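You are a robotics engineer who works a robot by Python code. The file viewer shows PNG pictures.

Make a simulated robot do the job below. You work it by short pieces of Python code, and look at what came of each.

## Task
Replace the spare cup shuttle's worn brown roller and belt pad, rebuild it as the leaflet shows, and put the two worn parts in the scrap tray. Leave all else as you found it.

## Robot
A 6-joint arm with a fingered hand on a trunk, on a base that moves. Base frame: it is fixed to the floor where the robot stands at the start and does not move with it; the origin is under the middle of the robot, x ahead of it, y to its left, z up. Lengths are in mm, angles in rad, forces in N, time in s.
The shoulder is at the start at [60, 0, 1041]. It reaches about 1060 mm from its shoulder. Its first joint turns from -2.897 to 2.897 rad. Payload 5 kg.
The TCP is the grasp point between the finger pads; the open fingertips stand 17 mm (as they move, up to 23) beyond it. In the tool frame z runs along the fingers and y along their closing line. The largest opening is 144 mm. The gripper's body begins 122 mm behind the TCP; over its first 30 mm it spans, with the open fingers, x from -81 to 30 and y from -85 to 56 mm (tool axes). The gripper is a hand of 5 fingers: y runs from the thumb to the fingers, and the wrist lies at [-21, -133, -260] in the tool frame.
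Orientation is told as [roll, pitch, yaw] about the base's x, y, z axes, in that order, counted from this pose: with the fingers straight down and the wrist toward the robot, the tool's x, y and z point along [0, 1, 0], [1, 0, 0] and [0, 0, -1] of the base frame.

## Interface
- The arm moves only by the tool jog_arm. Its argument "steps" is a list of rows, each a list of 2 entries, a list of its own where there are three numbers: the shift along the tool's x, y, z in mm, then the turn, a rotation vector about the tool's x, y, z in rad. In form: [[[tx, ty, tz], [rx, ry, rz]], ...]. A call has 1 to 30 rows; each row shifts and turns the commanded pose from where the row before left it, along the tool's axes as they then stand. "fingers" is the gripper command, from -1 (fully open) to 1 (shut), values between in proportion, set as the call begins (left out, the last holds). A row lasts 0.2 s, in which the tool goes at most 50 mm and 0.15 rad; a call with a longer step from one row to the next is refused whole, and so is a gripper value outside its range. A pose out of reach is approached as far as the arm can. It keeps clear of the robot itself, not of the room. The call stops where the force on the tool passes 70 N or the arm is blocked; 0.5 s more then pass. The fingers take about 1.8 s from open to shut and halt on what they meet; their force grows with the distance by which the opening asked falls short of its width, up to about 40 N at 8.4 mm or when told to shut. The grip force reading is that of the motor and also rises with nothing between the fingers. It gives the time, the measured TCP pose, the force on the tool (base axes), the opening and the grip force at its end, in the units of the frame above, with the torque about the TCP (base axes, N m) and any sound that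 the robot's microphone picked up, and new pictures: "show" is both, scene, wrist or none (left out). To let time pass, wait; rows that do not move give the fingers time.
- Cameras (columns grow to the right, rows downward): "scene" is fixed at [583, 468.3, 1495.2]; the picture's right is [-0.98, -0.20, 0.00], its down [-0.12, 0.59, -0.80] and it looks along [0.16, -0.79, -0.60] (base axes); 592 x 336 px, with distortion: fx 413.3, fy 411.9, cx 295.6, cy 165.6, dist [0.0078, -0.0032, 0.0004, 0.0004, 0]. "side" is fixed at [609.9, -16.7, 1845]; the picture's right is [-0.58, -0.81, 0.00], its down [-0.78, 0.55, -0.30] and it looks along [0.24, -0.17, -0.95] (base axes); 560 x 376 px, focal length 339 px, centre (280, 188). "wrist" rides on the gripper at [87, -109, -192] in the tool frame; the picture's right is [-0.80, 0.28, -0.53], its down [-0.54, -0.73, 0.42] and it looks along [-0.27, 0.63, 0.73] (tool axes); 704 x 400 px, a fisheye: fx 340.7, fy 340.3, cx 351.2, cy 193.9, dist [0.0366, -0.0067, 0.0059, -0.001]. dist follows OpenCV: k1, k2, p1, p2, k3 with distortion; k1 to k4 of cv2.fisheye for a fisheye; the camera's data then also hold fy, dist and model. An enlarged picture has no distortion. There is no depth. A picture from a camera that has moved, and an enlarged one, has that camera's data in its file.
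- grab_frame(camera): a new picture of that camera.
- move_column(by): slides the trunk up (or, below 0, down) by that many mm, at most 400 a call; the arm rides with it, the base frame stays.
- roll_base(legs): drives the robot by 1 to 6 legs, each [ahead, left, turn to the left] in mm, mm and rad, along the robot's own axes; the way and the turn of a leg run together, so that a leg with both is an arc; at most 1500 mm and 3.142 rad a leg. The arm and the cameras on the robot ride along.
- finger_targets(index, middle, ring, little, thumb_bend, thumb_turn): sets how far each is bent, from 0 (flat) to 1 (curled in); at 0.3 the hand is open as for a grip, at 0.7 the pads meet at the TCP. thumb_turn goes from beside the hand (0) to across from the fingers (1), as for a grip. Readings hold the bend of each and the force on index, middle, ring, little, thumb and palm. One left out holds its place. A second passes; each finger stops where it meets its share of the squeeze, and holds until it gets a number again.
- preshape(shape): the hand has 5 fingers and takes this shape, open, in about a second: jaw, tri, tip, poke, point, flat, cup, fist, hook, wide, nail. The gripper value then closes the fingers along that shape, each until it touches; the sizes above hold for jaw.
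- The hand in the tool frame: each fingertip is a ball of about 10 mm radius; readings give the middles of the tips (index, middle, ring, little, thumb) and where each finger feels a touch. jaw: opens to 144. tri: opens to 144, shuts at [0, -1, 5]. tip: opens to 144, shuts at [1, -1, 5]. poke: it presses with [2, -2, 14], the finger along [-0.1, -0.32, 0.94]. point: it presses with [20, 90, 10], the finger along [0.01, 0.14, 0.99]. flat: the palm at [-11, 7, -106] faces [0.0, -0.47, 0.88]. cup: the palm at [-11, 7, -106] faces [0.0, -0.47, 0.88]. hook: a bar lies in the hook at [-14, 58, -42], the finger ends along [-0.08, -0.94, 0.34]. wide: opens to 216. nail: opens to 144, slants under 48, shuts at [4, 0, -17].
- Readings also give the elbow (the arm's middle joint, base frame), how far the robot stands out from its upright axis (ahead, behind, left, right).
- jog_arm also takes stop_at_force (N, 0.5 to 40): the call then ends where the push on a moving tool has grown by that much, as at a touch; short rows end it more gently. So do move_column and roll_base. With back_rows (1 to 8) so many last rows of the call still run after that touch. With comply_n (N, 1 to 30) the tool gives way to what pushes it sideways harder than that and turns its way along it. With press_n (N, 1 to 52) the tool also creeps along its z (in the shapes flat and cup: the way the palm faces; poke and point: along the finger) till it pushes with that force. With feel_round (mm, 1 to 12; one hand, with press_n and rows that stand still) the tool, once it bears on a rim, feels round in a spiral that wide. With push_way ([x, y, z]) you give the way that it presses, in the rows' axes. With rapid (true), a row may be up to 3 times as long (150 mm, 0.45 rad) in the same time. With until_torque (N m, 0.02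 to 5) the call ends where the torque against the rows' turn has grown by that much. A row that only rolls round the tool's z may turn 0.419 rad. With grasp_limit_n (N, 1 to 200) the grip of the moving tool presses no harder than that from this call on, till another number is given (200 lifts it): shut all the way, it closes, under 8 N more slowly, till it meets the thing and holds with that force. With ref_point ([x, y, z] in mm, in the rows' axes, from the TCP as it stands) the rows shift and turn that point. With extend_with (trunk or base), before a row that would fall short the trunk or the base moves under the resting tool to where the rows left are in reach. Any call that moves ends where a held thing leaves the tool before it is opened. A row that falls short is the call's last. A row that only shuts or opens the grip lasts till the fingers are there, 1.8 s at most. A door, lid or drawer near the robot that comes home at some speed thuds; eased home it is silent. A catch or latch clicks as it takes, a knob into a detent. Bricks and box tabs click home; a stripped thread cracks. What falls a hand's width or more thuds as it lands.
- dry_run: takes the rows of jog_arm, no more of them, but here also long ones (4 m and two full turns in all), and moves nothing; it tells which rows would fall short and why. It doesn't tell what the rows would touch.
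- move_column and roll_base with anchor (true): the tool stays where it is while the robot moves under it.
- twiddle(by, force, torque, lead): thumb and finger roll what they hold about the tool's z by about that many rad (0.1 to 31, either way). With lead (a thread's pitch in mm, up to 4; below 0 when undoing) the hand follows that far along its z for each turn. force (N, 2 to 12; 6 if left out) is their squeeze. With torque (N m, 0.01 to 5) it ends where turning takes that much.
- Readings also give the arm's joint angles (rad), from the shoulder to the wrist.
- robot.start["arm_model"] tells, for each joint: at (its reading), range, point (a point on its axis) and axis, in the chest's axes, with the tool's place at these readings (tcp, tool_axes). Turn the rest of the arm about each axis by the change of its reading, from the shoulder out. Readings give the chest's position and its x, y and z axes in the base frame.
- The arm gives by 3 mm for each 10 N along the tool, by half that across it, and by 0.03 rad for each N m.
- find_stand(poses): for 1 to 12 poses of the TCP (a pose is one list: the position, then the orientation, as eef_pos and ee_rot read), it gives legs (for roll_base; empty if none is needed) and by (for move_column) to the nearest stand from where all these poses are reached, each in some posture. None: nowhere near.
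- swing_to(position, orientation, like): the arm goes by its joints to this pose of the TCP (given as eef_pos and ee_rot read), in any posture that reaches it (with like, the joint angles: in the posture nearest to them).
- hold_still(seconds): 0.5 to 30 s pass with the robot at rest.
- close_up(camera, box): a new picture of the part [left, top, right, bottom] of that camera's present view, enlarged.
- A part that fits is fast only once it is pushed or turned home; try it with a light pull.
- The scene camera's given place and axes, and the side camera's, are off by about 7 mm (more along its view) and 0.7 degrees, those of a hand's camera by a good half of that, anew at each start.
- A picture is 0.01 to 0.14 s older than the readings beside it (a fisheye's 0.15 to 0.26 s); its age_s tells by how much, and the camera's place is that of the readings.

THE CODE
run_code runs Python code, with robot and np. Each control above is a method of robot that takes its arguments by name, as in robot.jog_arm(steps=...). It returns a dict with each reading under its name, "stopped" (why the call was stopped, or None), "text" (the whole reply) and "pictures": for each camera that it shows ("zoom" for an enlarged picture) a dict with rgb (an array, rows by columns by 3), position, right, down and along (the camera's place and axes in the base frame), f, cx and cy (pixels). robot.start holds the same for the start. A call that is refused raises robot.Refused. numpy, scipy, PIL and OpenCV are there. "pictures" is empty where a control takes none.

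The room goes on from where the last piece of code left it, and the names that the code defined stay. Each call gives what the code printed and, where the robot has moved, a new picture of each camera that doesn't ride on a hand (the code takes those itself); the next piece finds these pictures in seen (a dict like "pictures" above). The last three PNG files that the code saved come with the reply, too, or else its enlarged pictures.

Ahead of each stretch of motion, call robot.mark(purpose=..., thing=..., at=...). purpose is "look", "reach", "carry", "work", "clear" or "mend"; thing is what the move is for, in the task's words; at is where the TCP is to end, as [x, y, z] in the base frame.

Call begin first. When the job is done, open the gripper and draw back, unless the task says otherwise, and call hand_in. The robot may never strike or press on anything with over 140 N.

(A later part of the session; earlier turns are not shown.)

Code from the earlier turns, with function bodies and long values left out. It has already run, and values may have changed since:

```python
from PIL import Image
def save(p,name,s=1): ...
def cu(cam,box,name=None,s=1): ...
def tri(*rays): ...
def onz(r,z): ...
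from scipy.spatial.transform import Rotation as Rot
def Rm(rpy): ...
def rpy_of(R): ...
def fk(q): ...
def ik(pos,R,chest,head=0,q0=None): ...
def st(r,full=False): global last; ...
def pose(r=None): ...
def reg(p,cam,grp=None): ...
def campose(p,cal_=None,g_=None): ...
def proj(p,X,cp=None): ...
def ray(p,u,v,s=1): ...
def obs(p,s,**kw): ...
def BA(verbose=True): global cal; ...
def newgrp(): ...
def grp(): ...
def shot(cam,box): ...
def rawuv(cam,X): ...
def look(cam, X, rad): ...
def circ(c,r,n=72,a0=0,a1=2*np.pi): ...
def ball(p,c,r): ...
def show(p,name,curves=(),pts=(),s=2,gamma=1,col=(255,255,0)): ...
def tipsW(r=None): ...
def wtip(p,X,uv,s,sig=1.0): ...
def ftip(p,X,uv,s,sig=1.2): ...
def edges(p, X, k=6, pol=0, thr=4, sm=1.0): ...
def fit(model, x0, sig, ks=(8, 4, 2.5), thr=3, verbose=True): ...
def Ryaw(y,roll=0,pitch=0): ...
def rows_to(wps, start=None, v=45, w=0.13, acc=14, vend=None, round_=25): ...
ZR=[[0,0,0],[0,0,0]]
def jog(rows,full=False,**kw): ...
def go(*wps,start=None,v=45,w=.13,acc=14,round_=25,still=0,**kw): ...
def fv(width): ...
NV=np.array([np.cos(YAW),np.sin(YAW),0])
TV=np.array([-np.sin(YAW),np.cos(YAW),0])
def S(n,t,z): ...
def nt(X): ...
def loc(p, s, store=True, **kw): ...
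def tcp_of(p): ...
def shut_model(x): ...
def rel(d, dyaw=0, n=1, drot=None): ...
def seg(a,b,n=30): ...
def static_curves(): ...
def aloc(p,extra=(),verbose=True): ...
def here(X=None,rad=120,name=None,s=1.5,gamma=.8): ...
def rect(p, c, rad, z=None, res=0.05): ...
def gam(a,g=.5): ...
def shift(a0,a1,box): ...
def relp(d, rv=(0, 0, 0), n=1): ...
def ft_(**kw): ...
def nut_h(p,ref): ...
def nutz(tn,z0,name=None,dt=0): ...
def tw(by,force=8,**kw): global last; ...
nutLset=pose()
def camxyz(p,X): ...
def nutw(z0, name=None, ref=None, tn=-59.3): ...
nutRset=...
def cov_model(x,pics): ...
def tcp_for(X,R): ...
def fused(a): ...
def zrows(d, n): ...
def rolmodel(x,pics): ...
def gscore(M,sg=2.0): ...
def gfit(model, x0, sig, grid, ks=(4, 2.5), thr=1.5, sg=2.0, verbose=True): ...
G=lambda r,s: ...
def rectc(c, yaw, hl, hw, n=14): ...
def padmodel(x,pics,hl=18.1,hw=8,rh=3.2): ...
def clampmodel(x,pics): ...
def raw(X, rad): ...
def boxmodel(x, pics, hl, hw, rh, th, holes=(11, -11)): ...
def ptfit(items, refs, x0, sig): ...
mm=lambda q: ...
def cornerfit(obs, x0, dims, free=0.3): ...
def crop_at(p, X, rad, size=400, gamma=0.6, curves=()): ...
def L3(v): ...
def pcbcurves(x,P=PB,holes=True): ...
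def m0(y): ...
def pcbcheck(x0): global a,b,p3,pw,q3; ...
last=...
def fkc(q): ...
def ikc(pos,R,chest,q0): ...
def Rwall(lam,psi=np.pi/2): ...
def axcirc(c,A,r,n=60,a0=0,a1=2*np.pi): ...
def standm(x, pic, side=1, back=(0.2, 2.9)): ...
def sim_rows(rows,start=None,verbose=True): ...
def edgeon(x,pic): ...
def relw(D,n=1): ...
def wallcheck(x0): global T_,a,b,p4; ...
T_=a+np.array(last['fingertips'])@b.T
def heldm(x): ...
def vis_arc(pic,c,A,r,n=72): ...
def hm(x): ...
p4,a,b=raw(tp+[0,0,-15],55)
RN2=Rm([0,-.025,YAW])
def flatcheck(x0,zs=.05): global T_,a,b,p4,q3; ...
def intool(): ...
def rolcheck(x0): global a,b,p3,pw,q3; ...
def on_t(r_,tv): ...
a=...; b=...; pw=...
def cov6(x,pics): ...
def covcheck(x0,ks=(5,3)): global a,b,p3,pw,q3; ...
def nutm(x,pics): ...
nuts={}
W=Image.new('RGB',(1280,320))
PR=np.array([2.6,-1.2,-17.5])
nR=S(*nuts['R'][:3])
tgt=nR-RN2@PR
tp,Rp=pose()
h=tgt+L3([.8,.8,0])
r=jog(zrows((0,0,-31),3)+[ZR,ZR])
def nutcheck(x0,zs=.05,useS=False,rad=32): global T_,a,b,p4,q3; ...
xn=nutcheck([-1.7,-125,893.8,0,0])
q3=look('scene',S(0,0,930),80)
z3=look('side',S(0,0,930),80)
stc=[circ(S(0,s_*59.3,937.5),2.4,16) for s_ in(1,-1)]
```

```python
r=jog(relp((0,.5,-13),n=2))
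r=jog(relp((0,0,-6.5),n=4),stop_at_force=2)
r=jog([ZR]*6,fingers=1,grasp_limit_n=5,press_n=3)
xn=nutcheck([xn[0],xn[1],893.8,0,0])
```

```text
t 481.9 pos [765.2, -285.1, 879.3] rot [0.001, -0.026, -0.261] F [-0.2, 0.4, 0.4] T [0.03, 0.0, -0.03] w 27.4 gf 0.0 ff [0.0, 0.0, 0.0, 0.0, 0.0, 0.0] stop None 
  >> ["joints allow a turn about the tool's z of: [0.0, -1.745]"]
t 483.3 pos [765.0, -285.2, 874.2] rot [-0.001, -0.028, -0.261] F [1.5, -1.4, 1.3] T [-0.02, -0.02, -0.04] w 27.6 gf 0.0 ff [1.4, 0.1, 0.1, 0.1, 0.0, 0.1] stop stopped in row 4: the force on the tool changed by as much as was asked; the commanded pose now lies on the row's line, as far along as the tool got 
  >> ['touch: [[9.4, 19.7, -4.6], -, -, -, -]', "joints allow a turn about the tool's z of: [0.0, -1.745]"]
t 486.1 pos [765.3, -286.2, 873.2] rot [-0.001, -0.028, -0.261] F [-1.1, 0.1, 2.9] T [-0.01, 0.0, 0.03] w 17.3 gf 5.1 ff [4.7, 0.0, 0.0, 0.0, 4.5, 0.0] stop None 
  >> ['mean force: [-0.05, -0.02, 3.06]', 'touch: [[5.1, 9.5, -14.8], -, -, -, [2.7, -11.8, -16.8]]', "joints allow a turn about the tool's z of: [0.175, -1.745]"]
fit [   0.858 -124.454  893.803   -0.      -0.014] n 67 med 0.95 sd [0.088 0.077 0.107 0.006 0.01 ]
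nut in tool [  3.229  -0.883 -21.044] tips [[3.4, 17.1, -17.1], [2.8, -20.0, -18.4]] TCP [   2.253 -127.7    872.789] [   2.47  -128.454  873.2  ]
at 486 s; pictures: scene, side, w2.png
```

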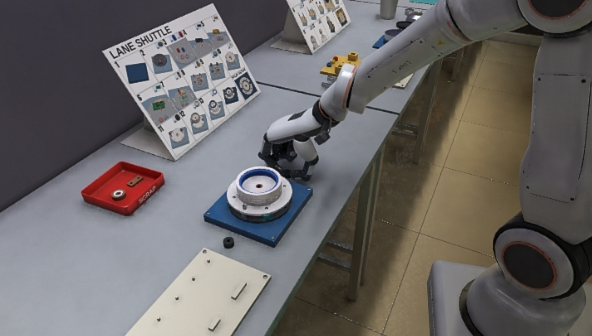

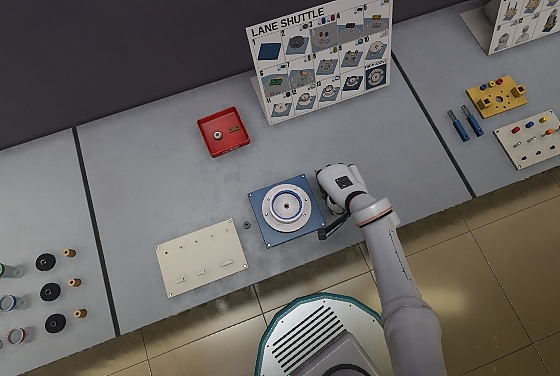

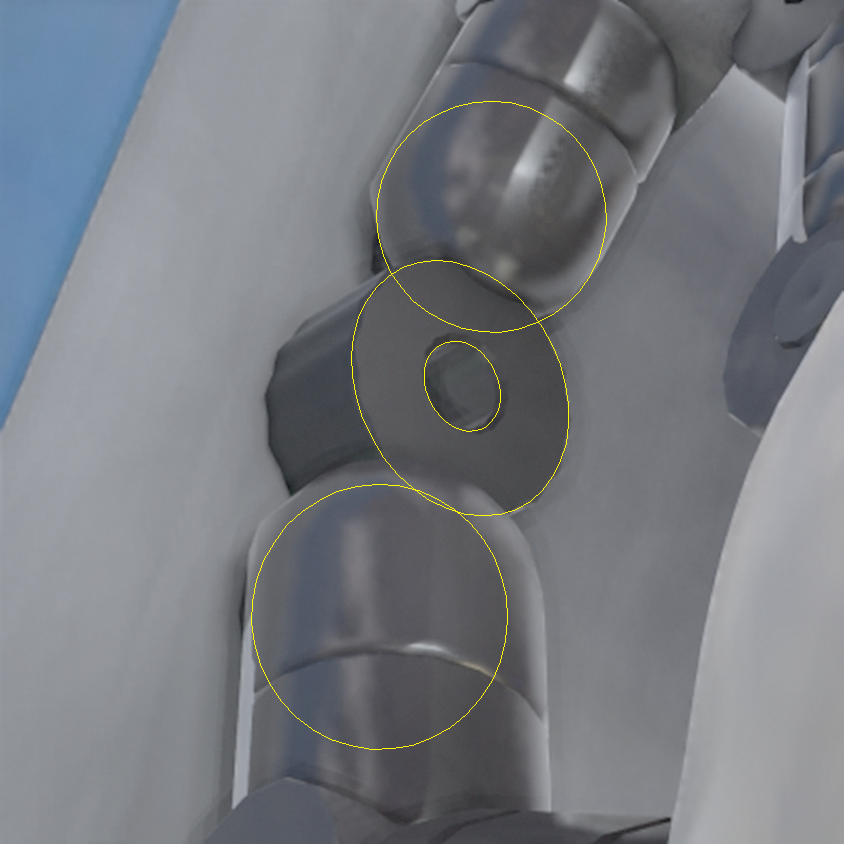

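```python
nT=np.array([2.9,-1.0,-20.2])
robot.mark(purpose='carry',thing='right thumb nut',at=(S(0,-59.3,943)-RN2@nT).tolist())
tp,Rp=pose()
tgt=S(0+1.1,-59.3+.8,954.5)-RN2@nT
up=tp.copy(); up[2]=tgt[2]+12
r=go((up,None),(tgt+[0,0,12],RN2),(tgt,RN2),v=20,acc=6,round_=14,still=2)
def studcheck(sgn,z0):
    global pw,a,b,p4,q3,T_
    pw,a,b=here(S(0,0,915),140); T_=a+np.array(last['fingertips'])@b.T
    c_=nt(a+b@nT); X=S(0,sgn*59.3,c_[2]-6)
    p4=look('wrist',X,32); q3=look('scene',X,35)
    x=gfit(lambda x:nutm(x,[p4]),[*c_,0,0],[2,2,.3,.03,.03],{0:np.arange(-2,2.1,.5),1:np.arange(-2,2.1,.5)},ks=(7,4),sg=4,thr=1)
    cv=[circ(S(0,sgn*59.3,937.5),2.4,16),circ(S(0,sgn*59.3,927.3),3.5,20),circ(S(x[0],x[1],x[2]-12.4),10.2,40)]
    show(p4,'w.png',[c for k,c in nutm(x,[p4])]+cv,s=1.3,gamma=.55); show(q3,'s.png',[c for k,c in nutm(x,[q3])]+cv,s=1.8,gamma=.55); print('by hand',c_,'TCP',fused(a)); return x
if r['stopped'] is None: xn=studcheck(-1,954)
```

```text
t 488.7 pos [781.3, -219.8, 933.8] rot [0.003, -0.024, -0.254] F [-0.2, 0.7, -0.5] T [0.02, -0.05, -0.01] w 14.2 gf 4.9 ff [4.4, 0.1, 0.0, 0.0, 4.4, 0.1] stop None 
  >> ['mean force: [-0.07, -0.71, -0.05]', 'touch: [[4.7, 9.3, -15.8], -, -, -, [3.2, -11.1, -17.5]]', "joints allow a turn about the tool's z of: [0.0, -1.92]"]
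aloc [-0.301 -1.124  0.373  0.056  0.335  0.214] n 197 med 0.49 TCP [  0.96  -59.844 932.698] [  4.233 -22.338   6.487]
fit [ -0.567 -56.439 952.796  -0.018   0.058] n 48 med 0.57 sd [0.408 0.315 0.613 0.017 0.016]
by hand [ -0.509 -57.039 952.883] TCP [  0.65  -60.201 933.179]
at 489 s; pictures: scene, side, w.png, s.png
```

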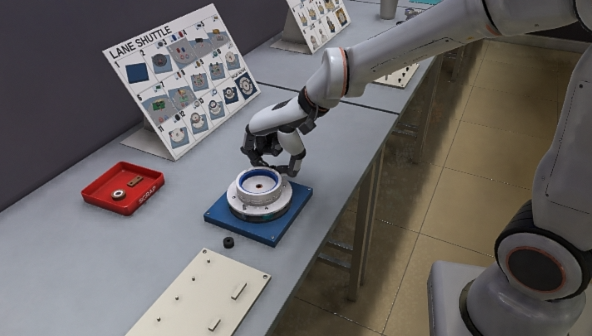

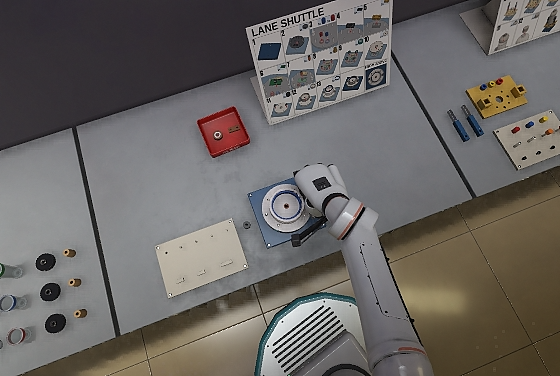

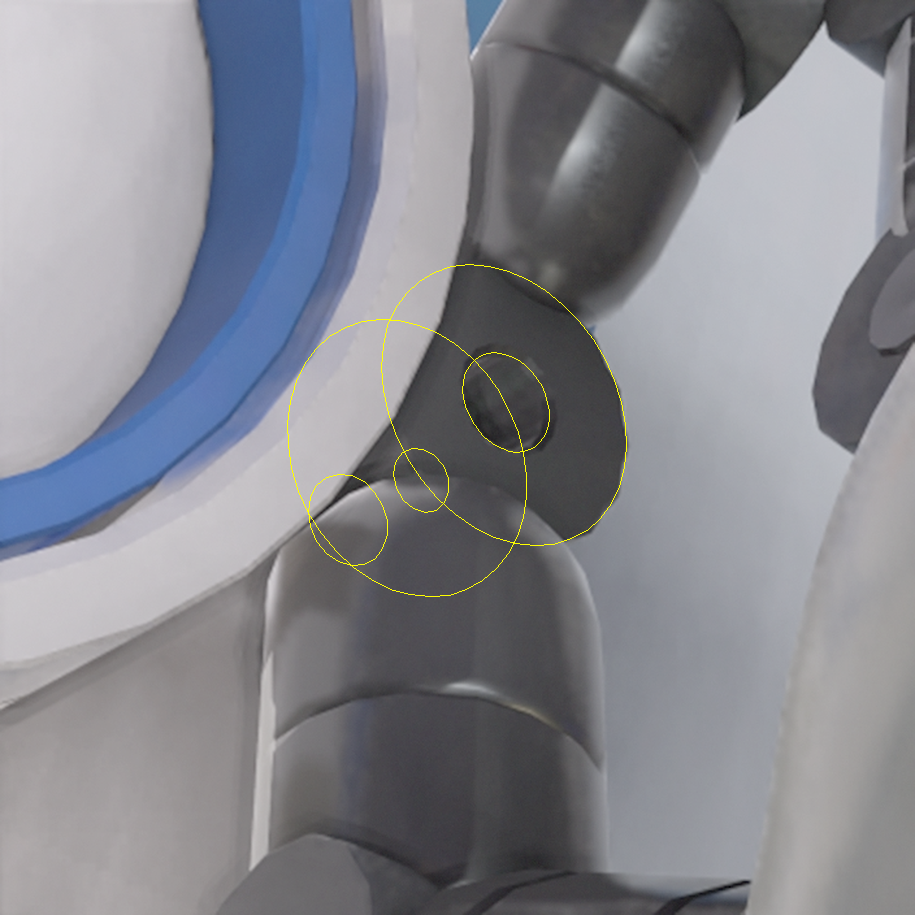

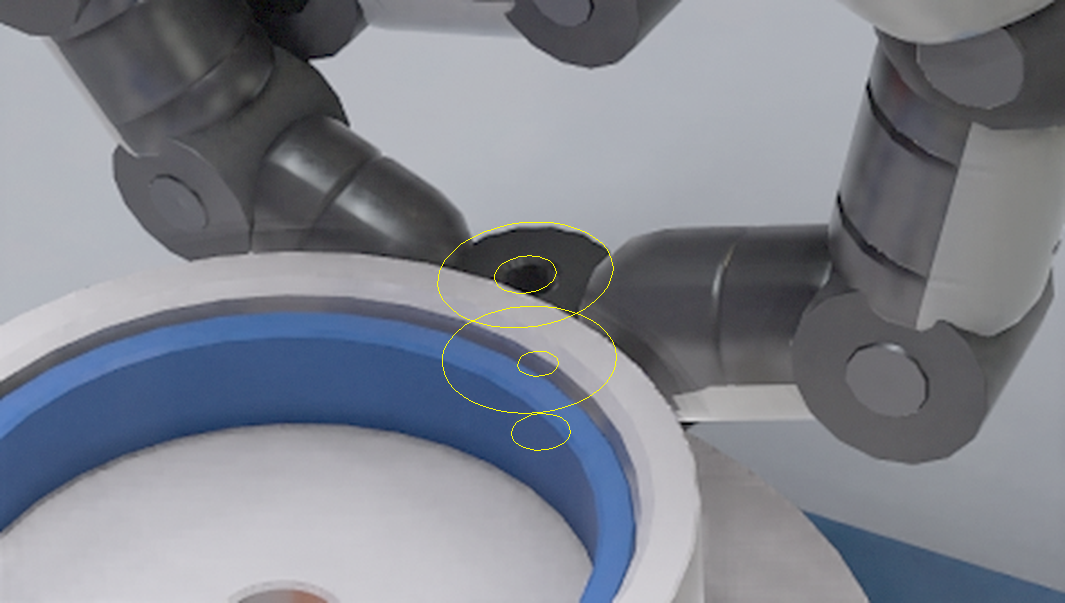

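```python
covP=np.array([-.39,-.26,927.2,.008,-.004,0])
def covcurves(side):
    Rr=Rot.from_rotvec(covP[4]*NV+covP[5]*TV+np.array([0,0,covP[3]])).as_matrix(); c=S(*covP[:3]); f=lambda X:X@Rr.T+c
    if side<0: C=[circ([0,0,0],68.73,90,.9,3.3),circ([0,0,31.2],47.14,120,.2,4.0),circ([0,0,31.2],47.14,40,4.6,6.2)]+[circ(L3([n_,t_,0]),3.5,24) for n_,t_ in((-38.9,38.9),(-38.9,-38.9))]
    else: C=[circ([0,0,0],68.73,30,.2,.9),circ([0,0,0],68.73,40,1.9,2.9),circ([0,0,31.2],47.14,30,1.6,2.6)]+[circ(L3([n_,t_,0]),3.5,24) for n_,t_ in((-38.9,38.9),)]
    return [f(k) for k in C]
XC=covcurves(-1)
pw,a,b=here(S(0,0,925),110); show(pw,'w2.png',static_curves(),s=1.6,gamma=.9)
c_=nt(a+b@nT)
x=gfit(lambda x:nutm(x,[p4]),[*c_,0,0],[2,2,.3,.003,.003],{0:np.arange(-2,2.1,.5),1:np.arange(-2,2.1,.5)},ks=(7,4),sg=4,thr=1)
hw_=ray(p4,506,402,1.3); hs_=ray(q3,527,276,1.8); X_,e=tri(hw_,hs_); print(nt(X_),e,[nt(onz(hw_,z_)) for z_ in(952,953,954)],[nt(onz(hs_,z_)) for z_ in(952,953,954)])
print(c_,b.T@(X_-a))
```

```text
aloc [-0.652 -1.405  0.376 -0.217 -0.284  0.302] n 475 med 0.26 TCP [  0.829 -60.216 932.787] [  4.125 -23.006   6.579]
fit [ -0.741 -56.796 952.928  -0.002   0.049] n 47 med 0.84 sd [0.407 0.304 0.602 0.009 0.015]
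[ -0.281 -57.152 952.063] [0.1 0.1] [array([ -0.135, -57.205, 952.   ]), array([ -0.804, -56.711, 953.   ]), array([ -1.472, -56.217, 954.   ])] [array([ -0.342, -57.171, 952.   ]), array([ -1.021, -56.038, 953.   ]), array([ -1.7  , -54.906, 954.   ])]
[ -0.654 -57.409 952.97 ] [  3.151  -0.646 -19.283]
at 489 s; pictures: w2.png
```

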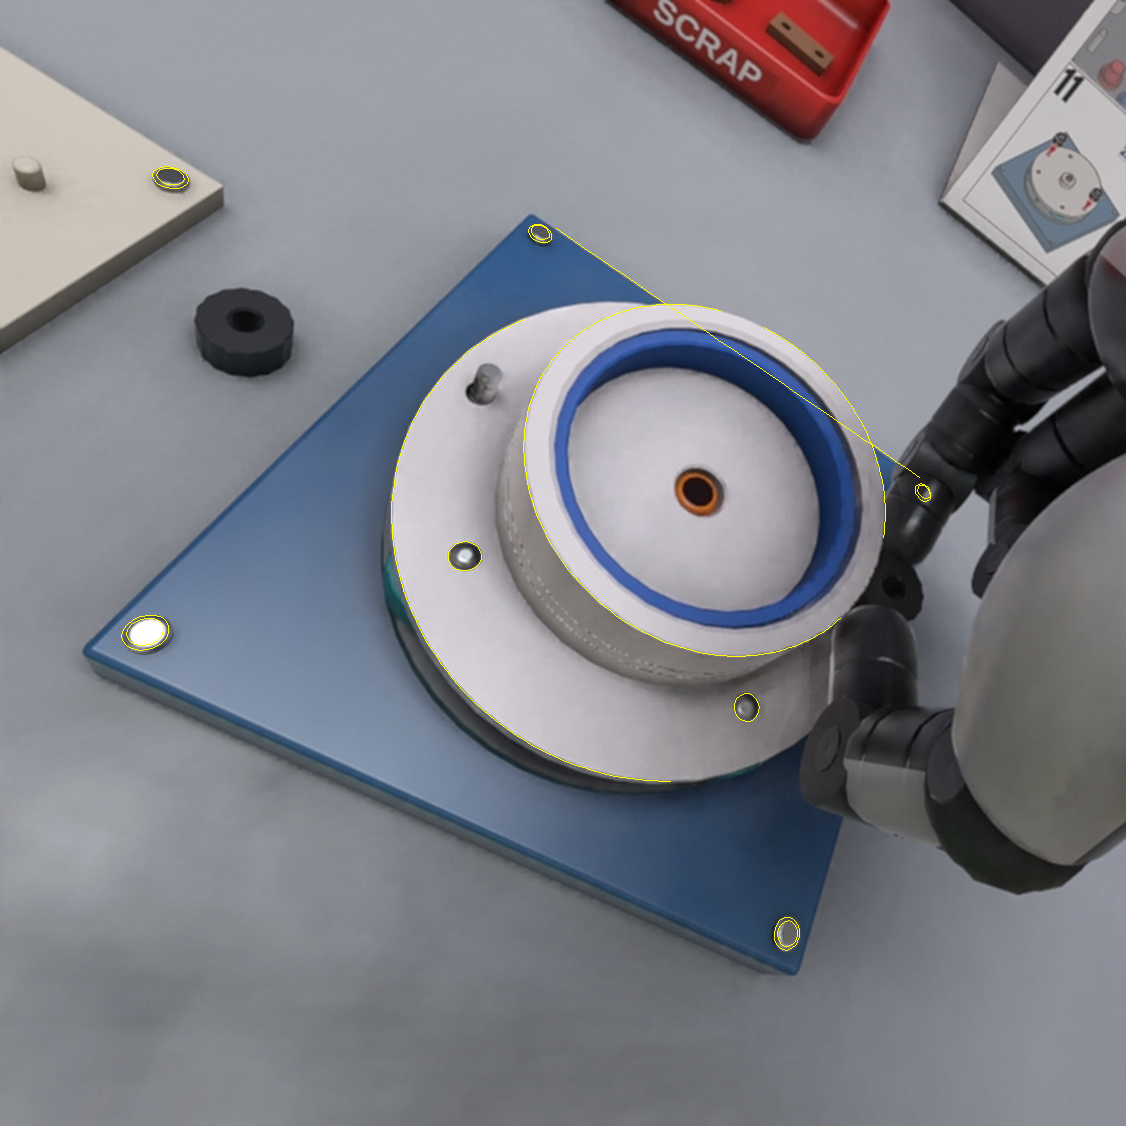

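```python
nT=np.array([3.15,-.65,-19.3])
r=jog(relp((.3,-2.15,-.5),n=2)+[ZR,ZR])
pw,a,b=here(S(0,0,925),110); c_=nt(a+b@nT); print('nut by hand',c_,fused(a))
X=S(0,-59.3,946); p4=look('wrist',X,32); q3=look('scene',X,35)
cv=[c for k,c in nutm([*c_,0,0],[p4])]+[circ(S(0,-59.3,c_[2]),1,12)]
show(p4,'w.png',cv,s=1.3,gamma=.55); show(q3,'s.png',cv,s=1.8,gamma=.55)
```

```text
t 489.6 pos [781.6, -221.5, 933.9] rot [0.003, -0.024, -0.254] F [-1.1, -0.5, -0.3] T [0.01, 0.02, 0.01] w 14.2 gf 5.2 ff [4.4, 0.1, 0.0, 0.0, 4.3, 0.0] stop None 
  >> ['mean force: [-0.16, -0.59, 0.34]', 'touch: [[6.1, 9.3, -16.0], -, -, -, [3.3, -10.5, -17.2]]', "joints allow a turn about the tool's z of: [0.0, -1.92]"]
aloc [-0.93  -0.41  -0.665 -0.186  0.558  0.713] n 470 med 0.26 TCP [  0.575 -63.241 931.807] [  3.492 -23.942   6.688]
nut by hand [ -0.558 -60.166 951.096] [  0.542 -63.14  932.883]
at 490 s; pictures: scene, side, w.png, s.png
```

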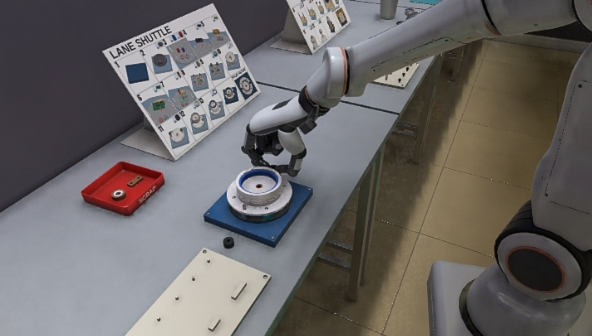

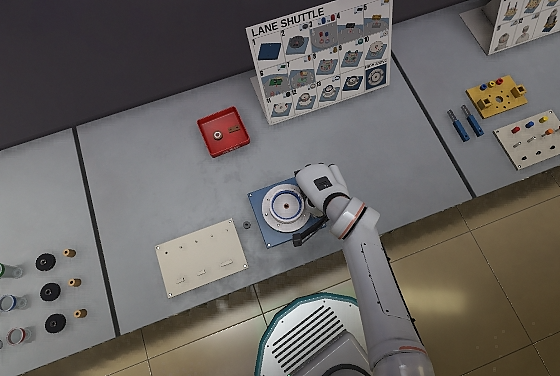

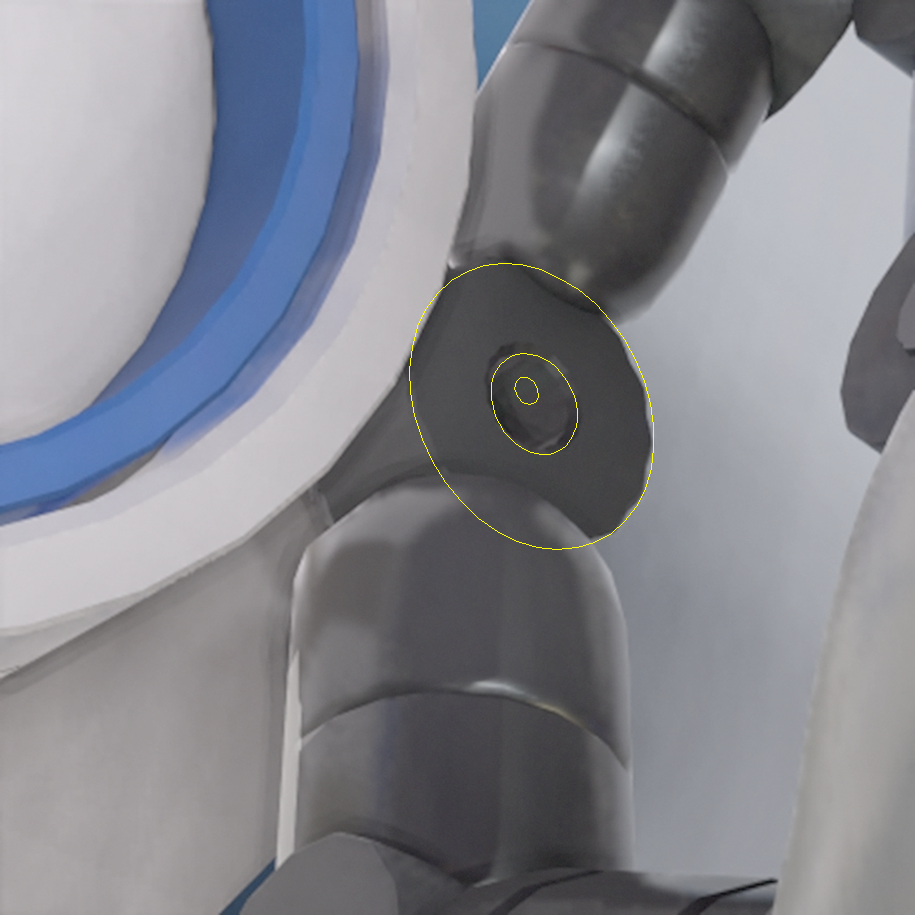

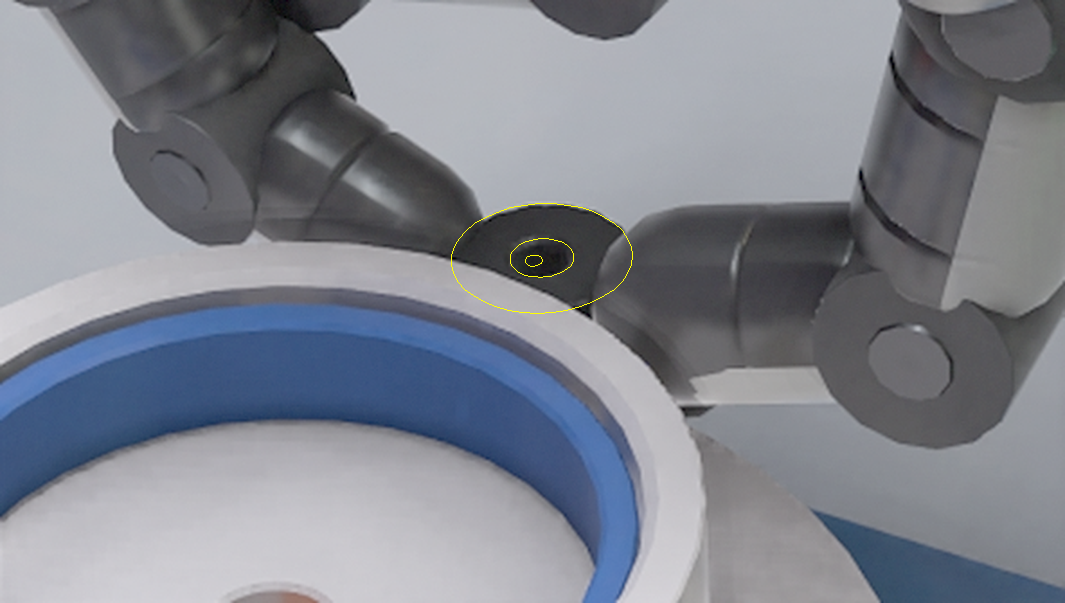

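```python
r=jog(relp((.3,.4,-.3))+relp((0,0,-10.5),n=9),stop_at_force=2)
def nutR(z0,name='w.png',sgn=-1):
    global pw,a,b,p4
    pw,a,b=here(S(0,0,925),110); X=S(0,sgn*59.3,z0); p4=look('wrist',X,30)
    x=gfit(lambda x:nutm([0,sgn*59.3,x[0],0,0],[p4]),[z0],[2],{0:np.arange(-3,3.1,.4)},ks=(6,4),sg=4,thr=1)
    cv=[c for k,c in nutm([0,sgn*59.3,x[0],0,0],[p4])]+[circ(S(0,sgn*59.3,937.5),2.4,16)]
    if name: show(p4,name,cv,s=1.3,gamma=.5)
    print('nut top',x[0],'TCP',fused(a),'by hand',nt(a+b@nT)); return x[0]
zn=nutR(nt(pose()[0])[2]+18.5)
```

```text
t 492.3 pos [782.7, -221.5, 923.5] rot [0.003, -0.024, -0.254] F [-1.1, -0.3, -0.1] T [-0.01, -0.02, -0.03] w 15.6 gf 4.8 ff [5.1, 0.0, 0.0, 0.0, 5.9, 0.0] stop stopped in row 10: the force on the tool changed by as much as was asked; the commanded pose now lies on the row's line, as far along as the tool got 
  >> ['touch: [[3.2, 9.5, -15.9], -, -, -, [2.7, -11.2, -17.5]]', "joints allow a turn about the tool's z of: [0.0, -1.92]"]
aloc [-1.276  0.505 -0.496  0.069  0.036  0.399] n 469 med 0.24 TCP [  1.559 -63.317 923.462] [  2.602 -22.278   6.048]
fit [944.396] n 54 med 1.5 sd [0.094]
nut top 944.3961015270024 TCP [  1.546 -63.127 923.305] by hand [  0.46  -60.224 942.751]
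at 492 s; pictures: scene, side, w.png
```

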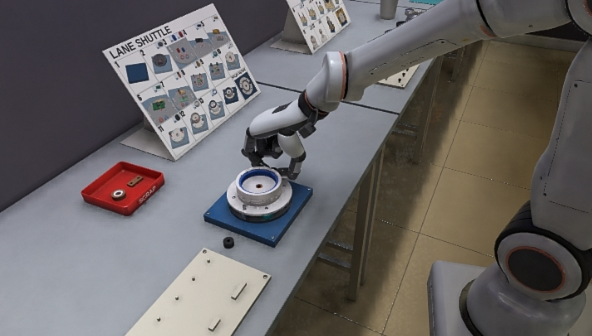

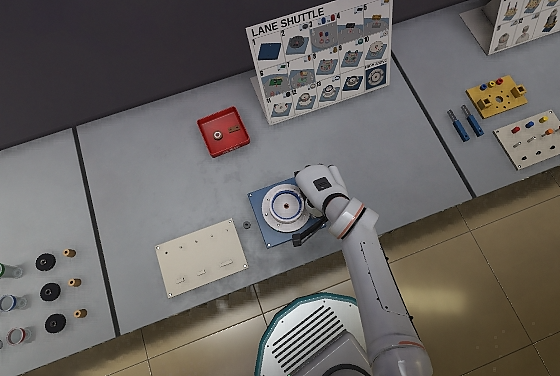

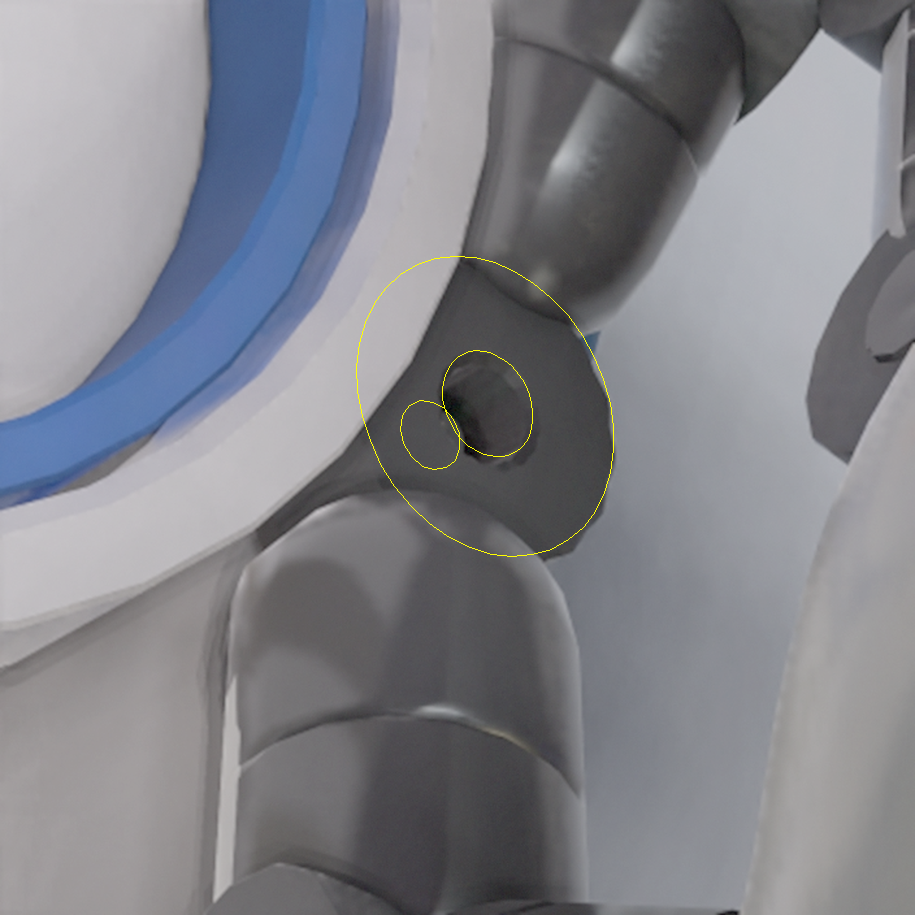

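```python
robot.mark(purpose='work',thing='right thumb nut',at=S(1.3,-63.5,922).tolist())
r=tw(8,force=7)
zn=nutR(942.3)
print(r['text'][-600:])
```

```text
t 497.3 rolled 1.187 strokes 2 stop it turns too hard, or the strokes slip, at about 0.46 N m w 24.2 F [0.3, 0.2, 0.4] []
aloc [ 0.016 -1.719 -1.067  3.585  0.645  3.746] n 476 med 0.35 TCP [  1.763 -63.472 923.423] [  5.943 -19.874   8.13 ]
fit [944.408] n 49 med 1.63 sd [0.085]
nut top 944.4084235982004 TCP [  1.67  -63.328 923.889] by hand [  0.705 -60.445 942.725]
forces: [0.1, 0.1, 0.0, 0.0, 0.0, 0.0]
fingertips: [[3.6, 22.2, -16.2], [-11.5, -3.1, -69.8], [-36.1, -7.6, -81.6], [-52.2, -10.2, -90.8], [3.9, -24.7, -17.5]]
joint angles: [0.56, 0.0, 0.0, 2.21, 0.504, 0.394, -0.918]
elbow: [342.7, -20.1, 1396.7]
trunk travel left (down, up): [-450.0, 140.0]
robot x, y, heading: [249.7, -0.4, -0.002]
stands out: [615.0, 319.0, 319.0, 319.0]
chest position: [249.8, 1.1, 1039.9]
chest axes: [[1.0, -0.0012, -0.0006], [0.0012, 1.0, 0.0001], [0.0006, -0.0001, 1.0]]
fingers rolled: 1.187
strokes: 2
stopped: it turns too hard, or the strokes slip, at about 0.46 N m
at 497 s; pictures: scene, side, w.png
```

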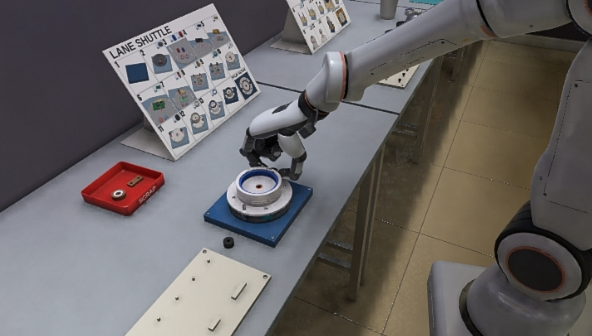

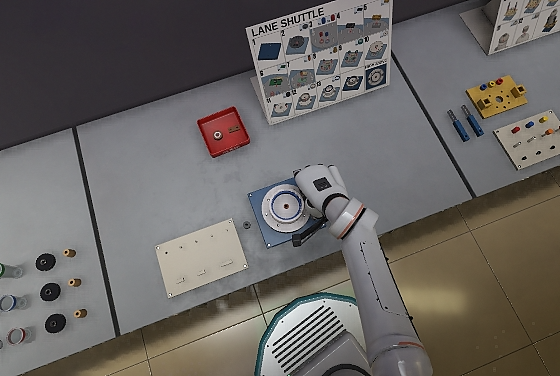

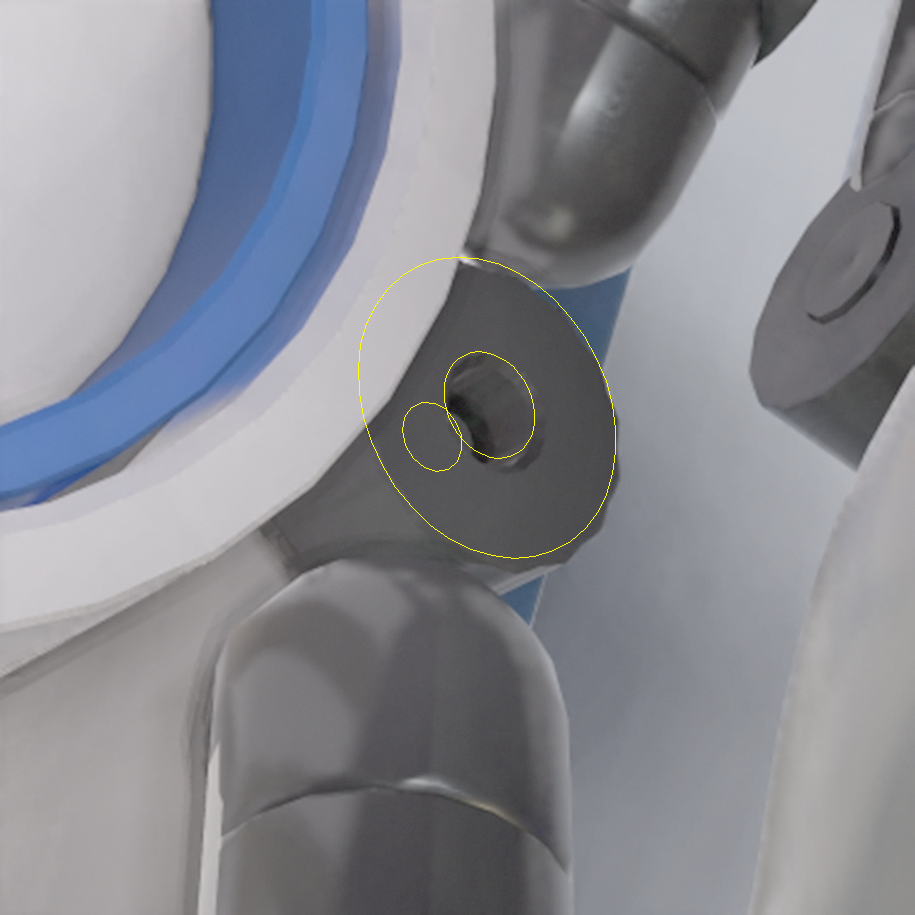

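```python
pw,a,b=here(S(0,0,925),110); p4=look('wrist',S(0,-59.3,938),24)
x=gfit(lambda x:nutm(x,[p4]),[0,-59.3,943.5,0,0],[.6,.6,1.5,.05,.05],{0:np.arange(-1,1.1,.5),1:np.arange(-1,1.1,.5),2:np.arange(-1,1.1,.5)},ks=(7,4),sg=4,thr=1)
Rr=Rot.from_rotvec(x[3]*NV+x[4]*TV).as_matrix()
cv=[c for k,c in nutm(x,[p4])]+[circ([0,0,-12.4],10.2,40)@Rr.T+S(*x[:3]),circ(S(0,-59.3,937.5),2.4,16)]
show(p4,'w.png',cv,s=1.5,gamma=.45); show(p4,'w2.png',s=1.5,gamma=.4)
z3=look('side',S(0,-50,940),45); show(z3,'z1.png',[c for k,c in nutm([0,-59.3,943.5,0,0],[z3])],s=2,gamma=.6)
print([nt(t_) for t_ in a+np.array(last['fingertips'])[[0,4]]@b.T])
```

```text
aloc [ 0.026 -1.711 -1.066  3.547  0.696  3.738] n 476 med 0.35 TCP [  1.762 -63.472 923.423] [  5.893 -19.835   8.123]
fit [ -4.891 -56.135 951.445   0.037   0.054] n 56 med 1.03 sd [0.743 0.562 1.129 0.015 0.014]
[array([ 23.607, -59.79 , 940.081]), array([-23.311, -59.879, 940.453])]
at 497 s; pictures: w.png, w2.png, z1.png
```

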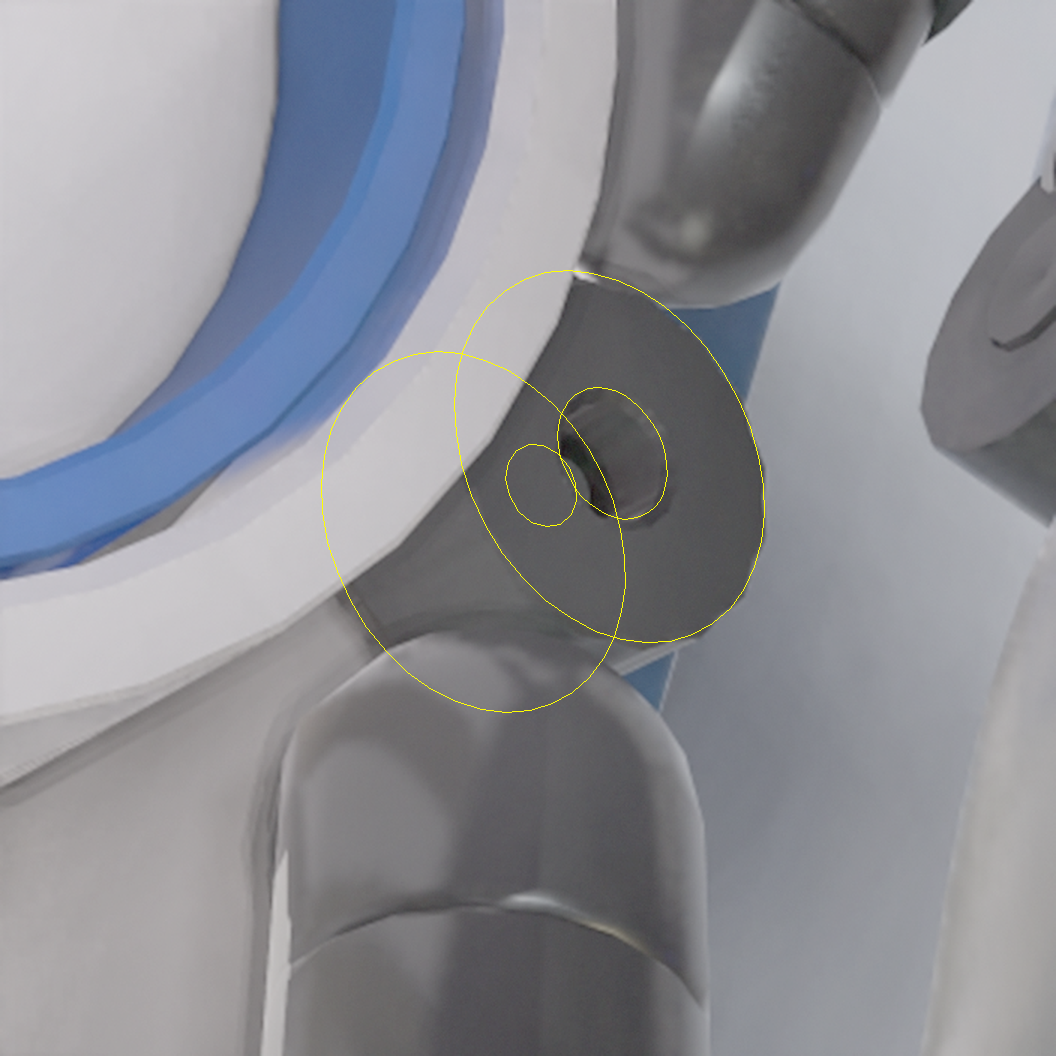

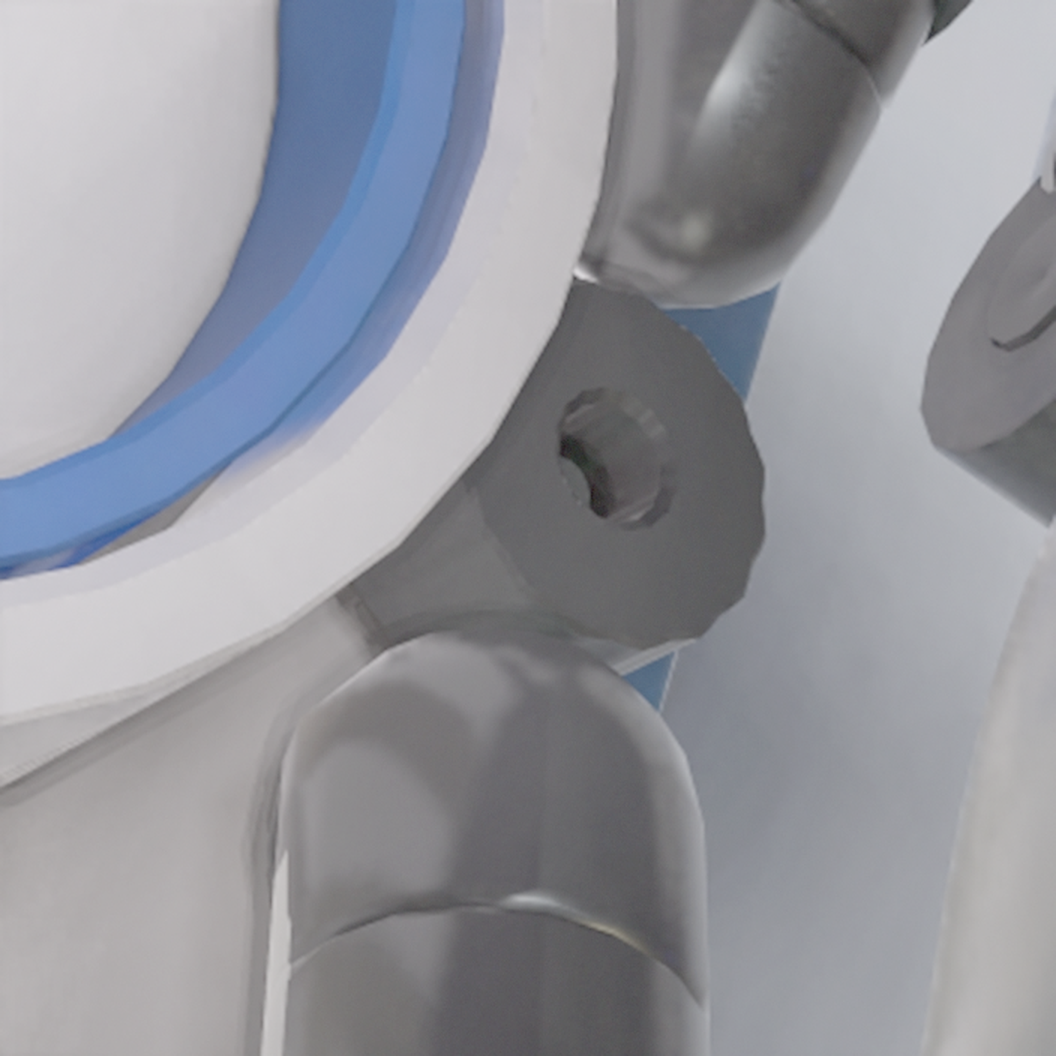

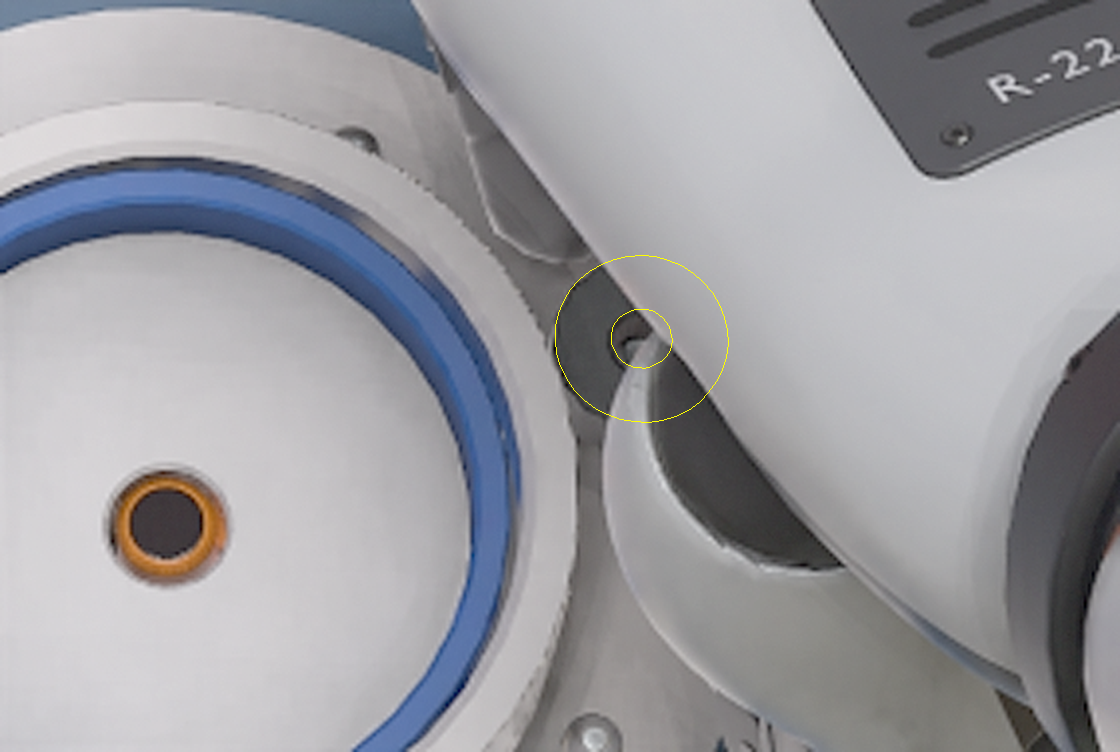

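```python
XC=[]
print('top by hole',[nt(onz(ray(p4,616,458,1.5),z_)) for z_ in(943,944,945)])
r=jog(relp((0,-1.0,-.3),(0,0,.06)),ref_point=[3.5,-1.2,-17])
r=tw(8,force=7)
def nutview(sgn=-1,name='w.png'):
    global pw,a,b,p4
    pw,a,b=here(S(0,0,915),140); X=S(0,sgn*59.3,938); p4=look('wrist',X,24)
    show(p4,name,[circ(S(0,sgn*59.3,z_),3.75,30) for z_ in (939.8,)]+[circ(S(0,sgn*59.3,937.5),2.4,16)],s=1.3,gamma=.4); print('TCP',fused(a))
nutview()
```

```text
top by hole [array([  0.556, -60.544, 943.   ]), array([ -0.108, -60.052, 944.   ]), array([ -0.772, -59.561, 945.   ])]
t 498.1 pos [783.4, -223.4, 923.9] rot [0.005, -0.024, -0.199] F [0.7, 0.1, 0.2] T [0.0, 0.03, 0.01] w 26.0 gf 0.1 ff [0.0, 0.0, 0.0, 0.0, 0.0, 0.0] stop None 
  >> ["joints allow a turn about the tool's z of: [0.0, -1.745]"]
t 505.4 rolled 1.187 strokes 2 stop it turns too hard, or the strokes slip, at about 0.47 N m w 24.9 F [0.1, -0.7, 0.2] []
aloc [-0.608 -0.587 -0.855 -0.162  3.985  0.309] n 188 med 0.47 TCP [  1.474 -62.939 922.916] [ -1.411 -21.097  61.811]
TCP [  1.707 -63.198 923.447]
at 505 s; pictures: scene, side, w.png
```

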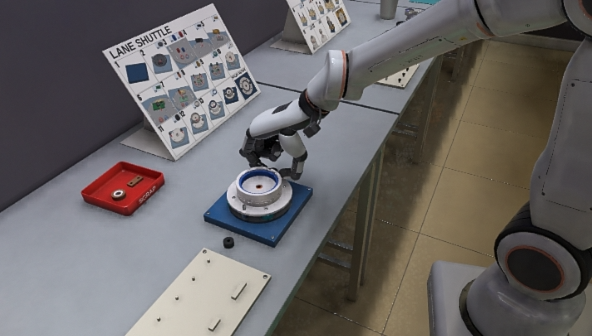

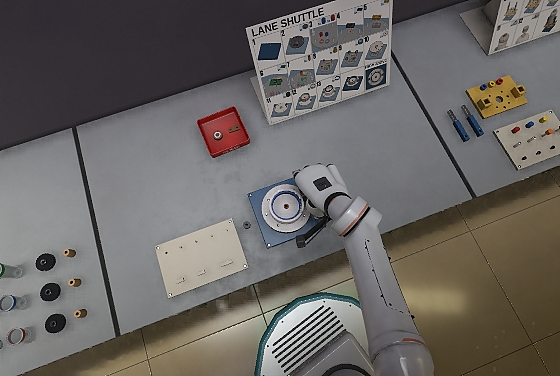

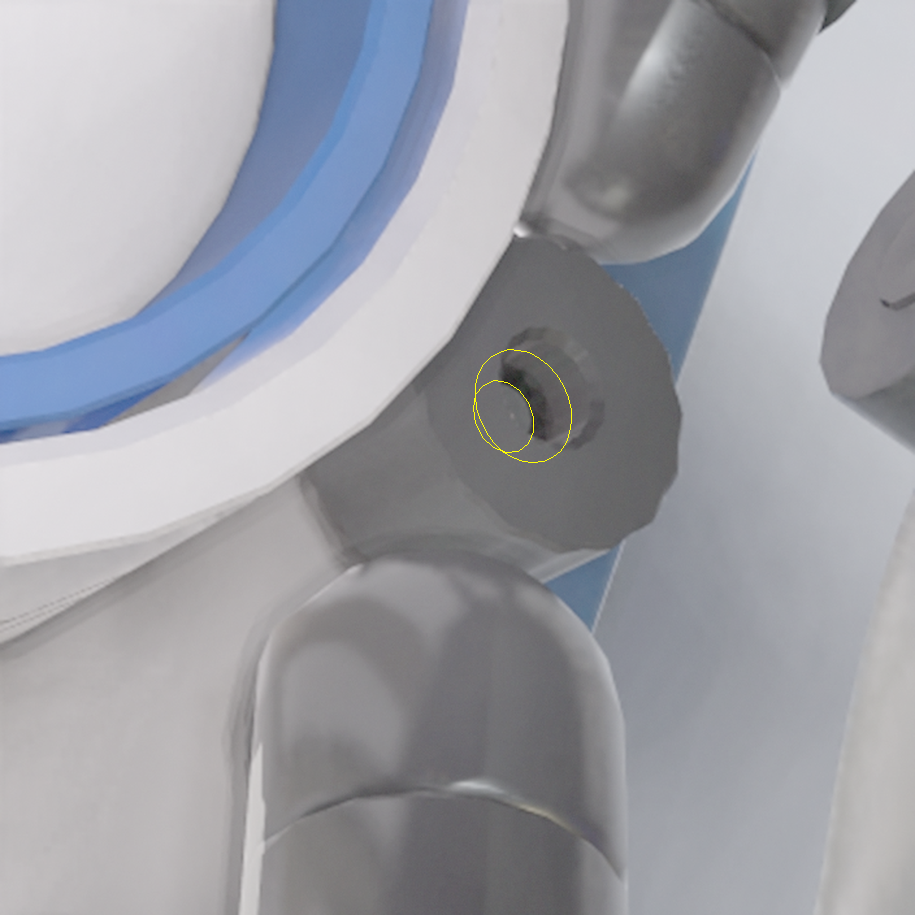

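```python
q3=look('scene',S(0,0,930),80); z3=look('side',S(0,0,930),80)
covP=fit(lambda x:cov6(x,[q3])+[(z3,c) for k,c in cov6(x,[q3])],[0,0,927.4,0,0,0],[2,2,1.5,.03,.03,.03],ks=(4,3),thr=1.5,verbose=False); print('cover',covP)
XC=covcurves(-1)
pw,a,b=here(S(0,0,925),110); p4=look('wrist',S(0,-59.3,938),24)
print('top by hole',[nt(onz(ray(p4,553,388,1.3),z_)) for z_ in(941,942,943,944)])
T_=a+np.array(last['fingertips'])[[0,4]]@b.T; print([nt(t_) for t_ in T_],fused(a))
show(p4,'w.png',[circ(S(0,-59.3,z_),3.75,30) for z_ in (943,)]+[circ(S(0,-59.3,937.5),2.4,16),circ(S(0,-59.3,943),10.3,40),circ(S(0,-59.3,930.6),10.3,40)],s=1.5,gamma=.4)
z4=look('side',S(0,-50,940),40); show(z4,'z1.png',[c for k,c in nutm([0,-59.3,943.5,0,0],[z4])],s=2,gamma=.6)
```

```text
cover [ -0.949   0.962 927.117  -0.002  -0.003  -0.001]
aloc [-1.032 -0.647 -1.149  0.418  2.483 -0.075] n 463 med 0.21 TCP [  1.296 -62.972 922.701] [ -0.545 -22.455  61.407]
top by hole [array([  1.268, -60.193, 941.   ]), array([  0.57 , -59.731, 942.   ]), array([ -0.128, -59.27 , 943.   ]), array([ -0.826, -58.808, 944.   ])]
[array([ 22.4  , -58.36 , 938.683]), array([-25.608, -60.609, 940.604])] [  1.573 -63.222 923.36 ]
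at 505 s; pictures: w.png, z1.png
```

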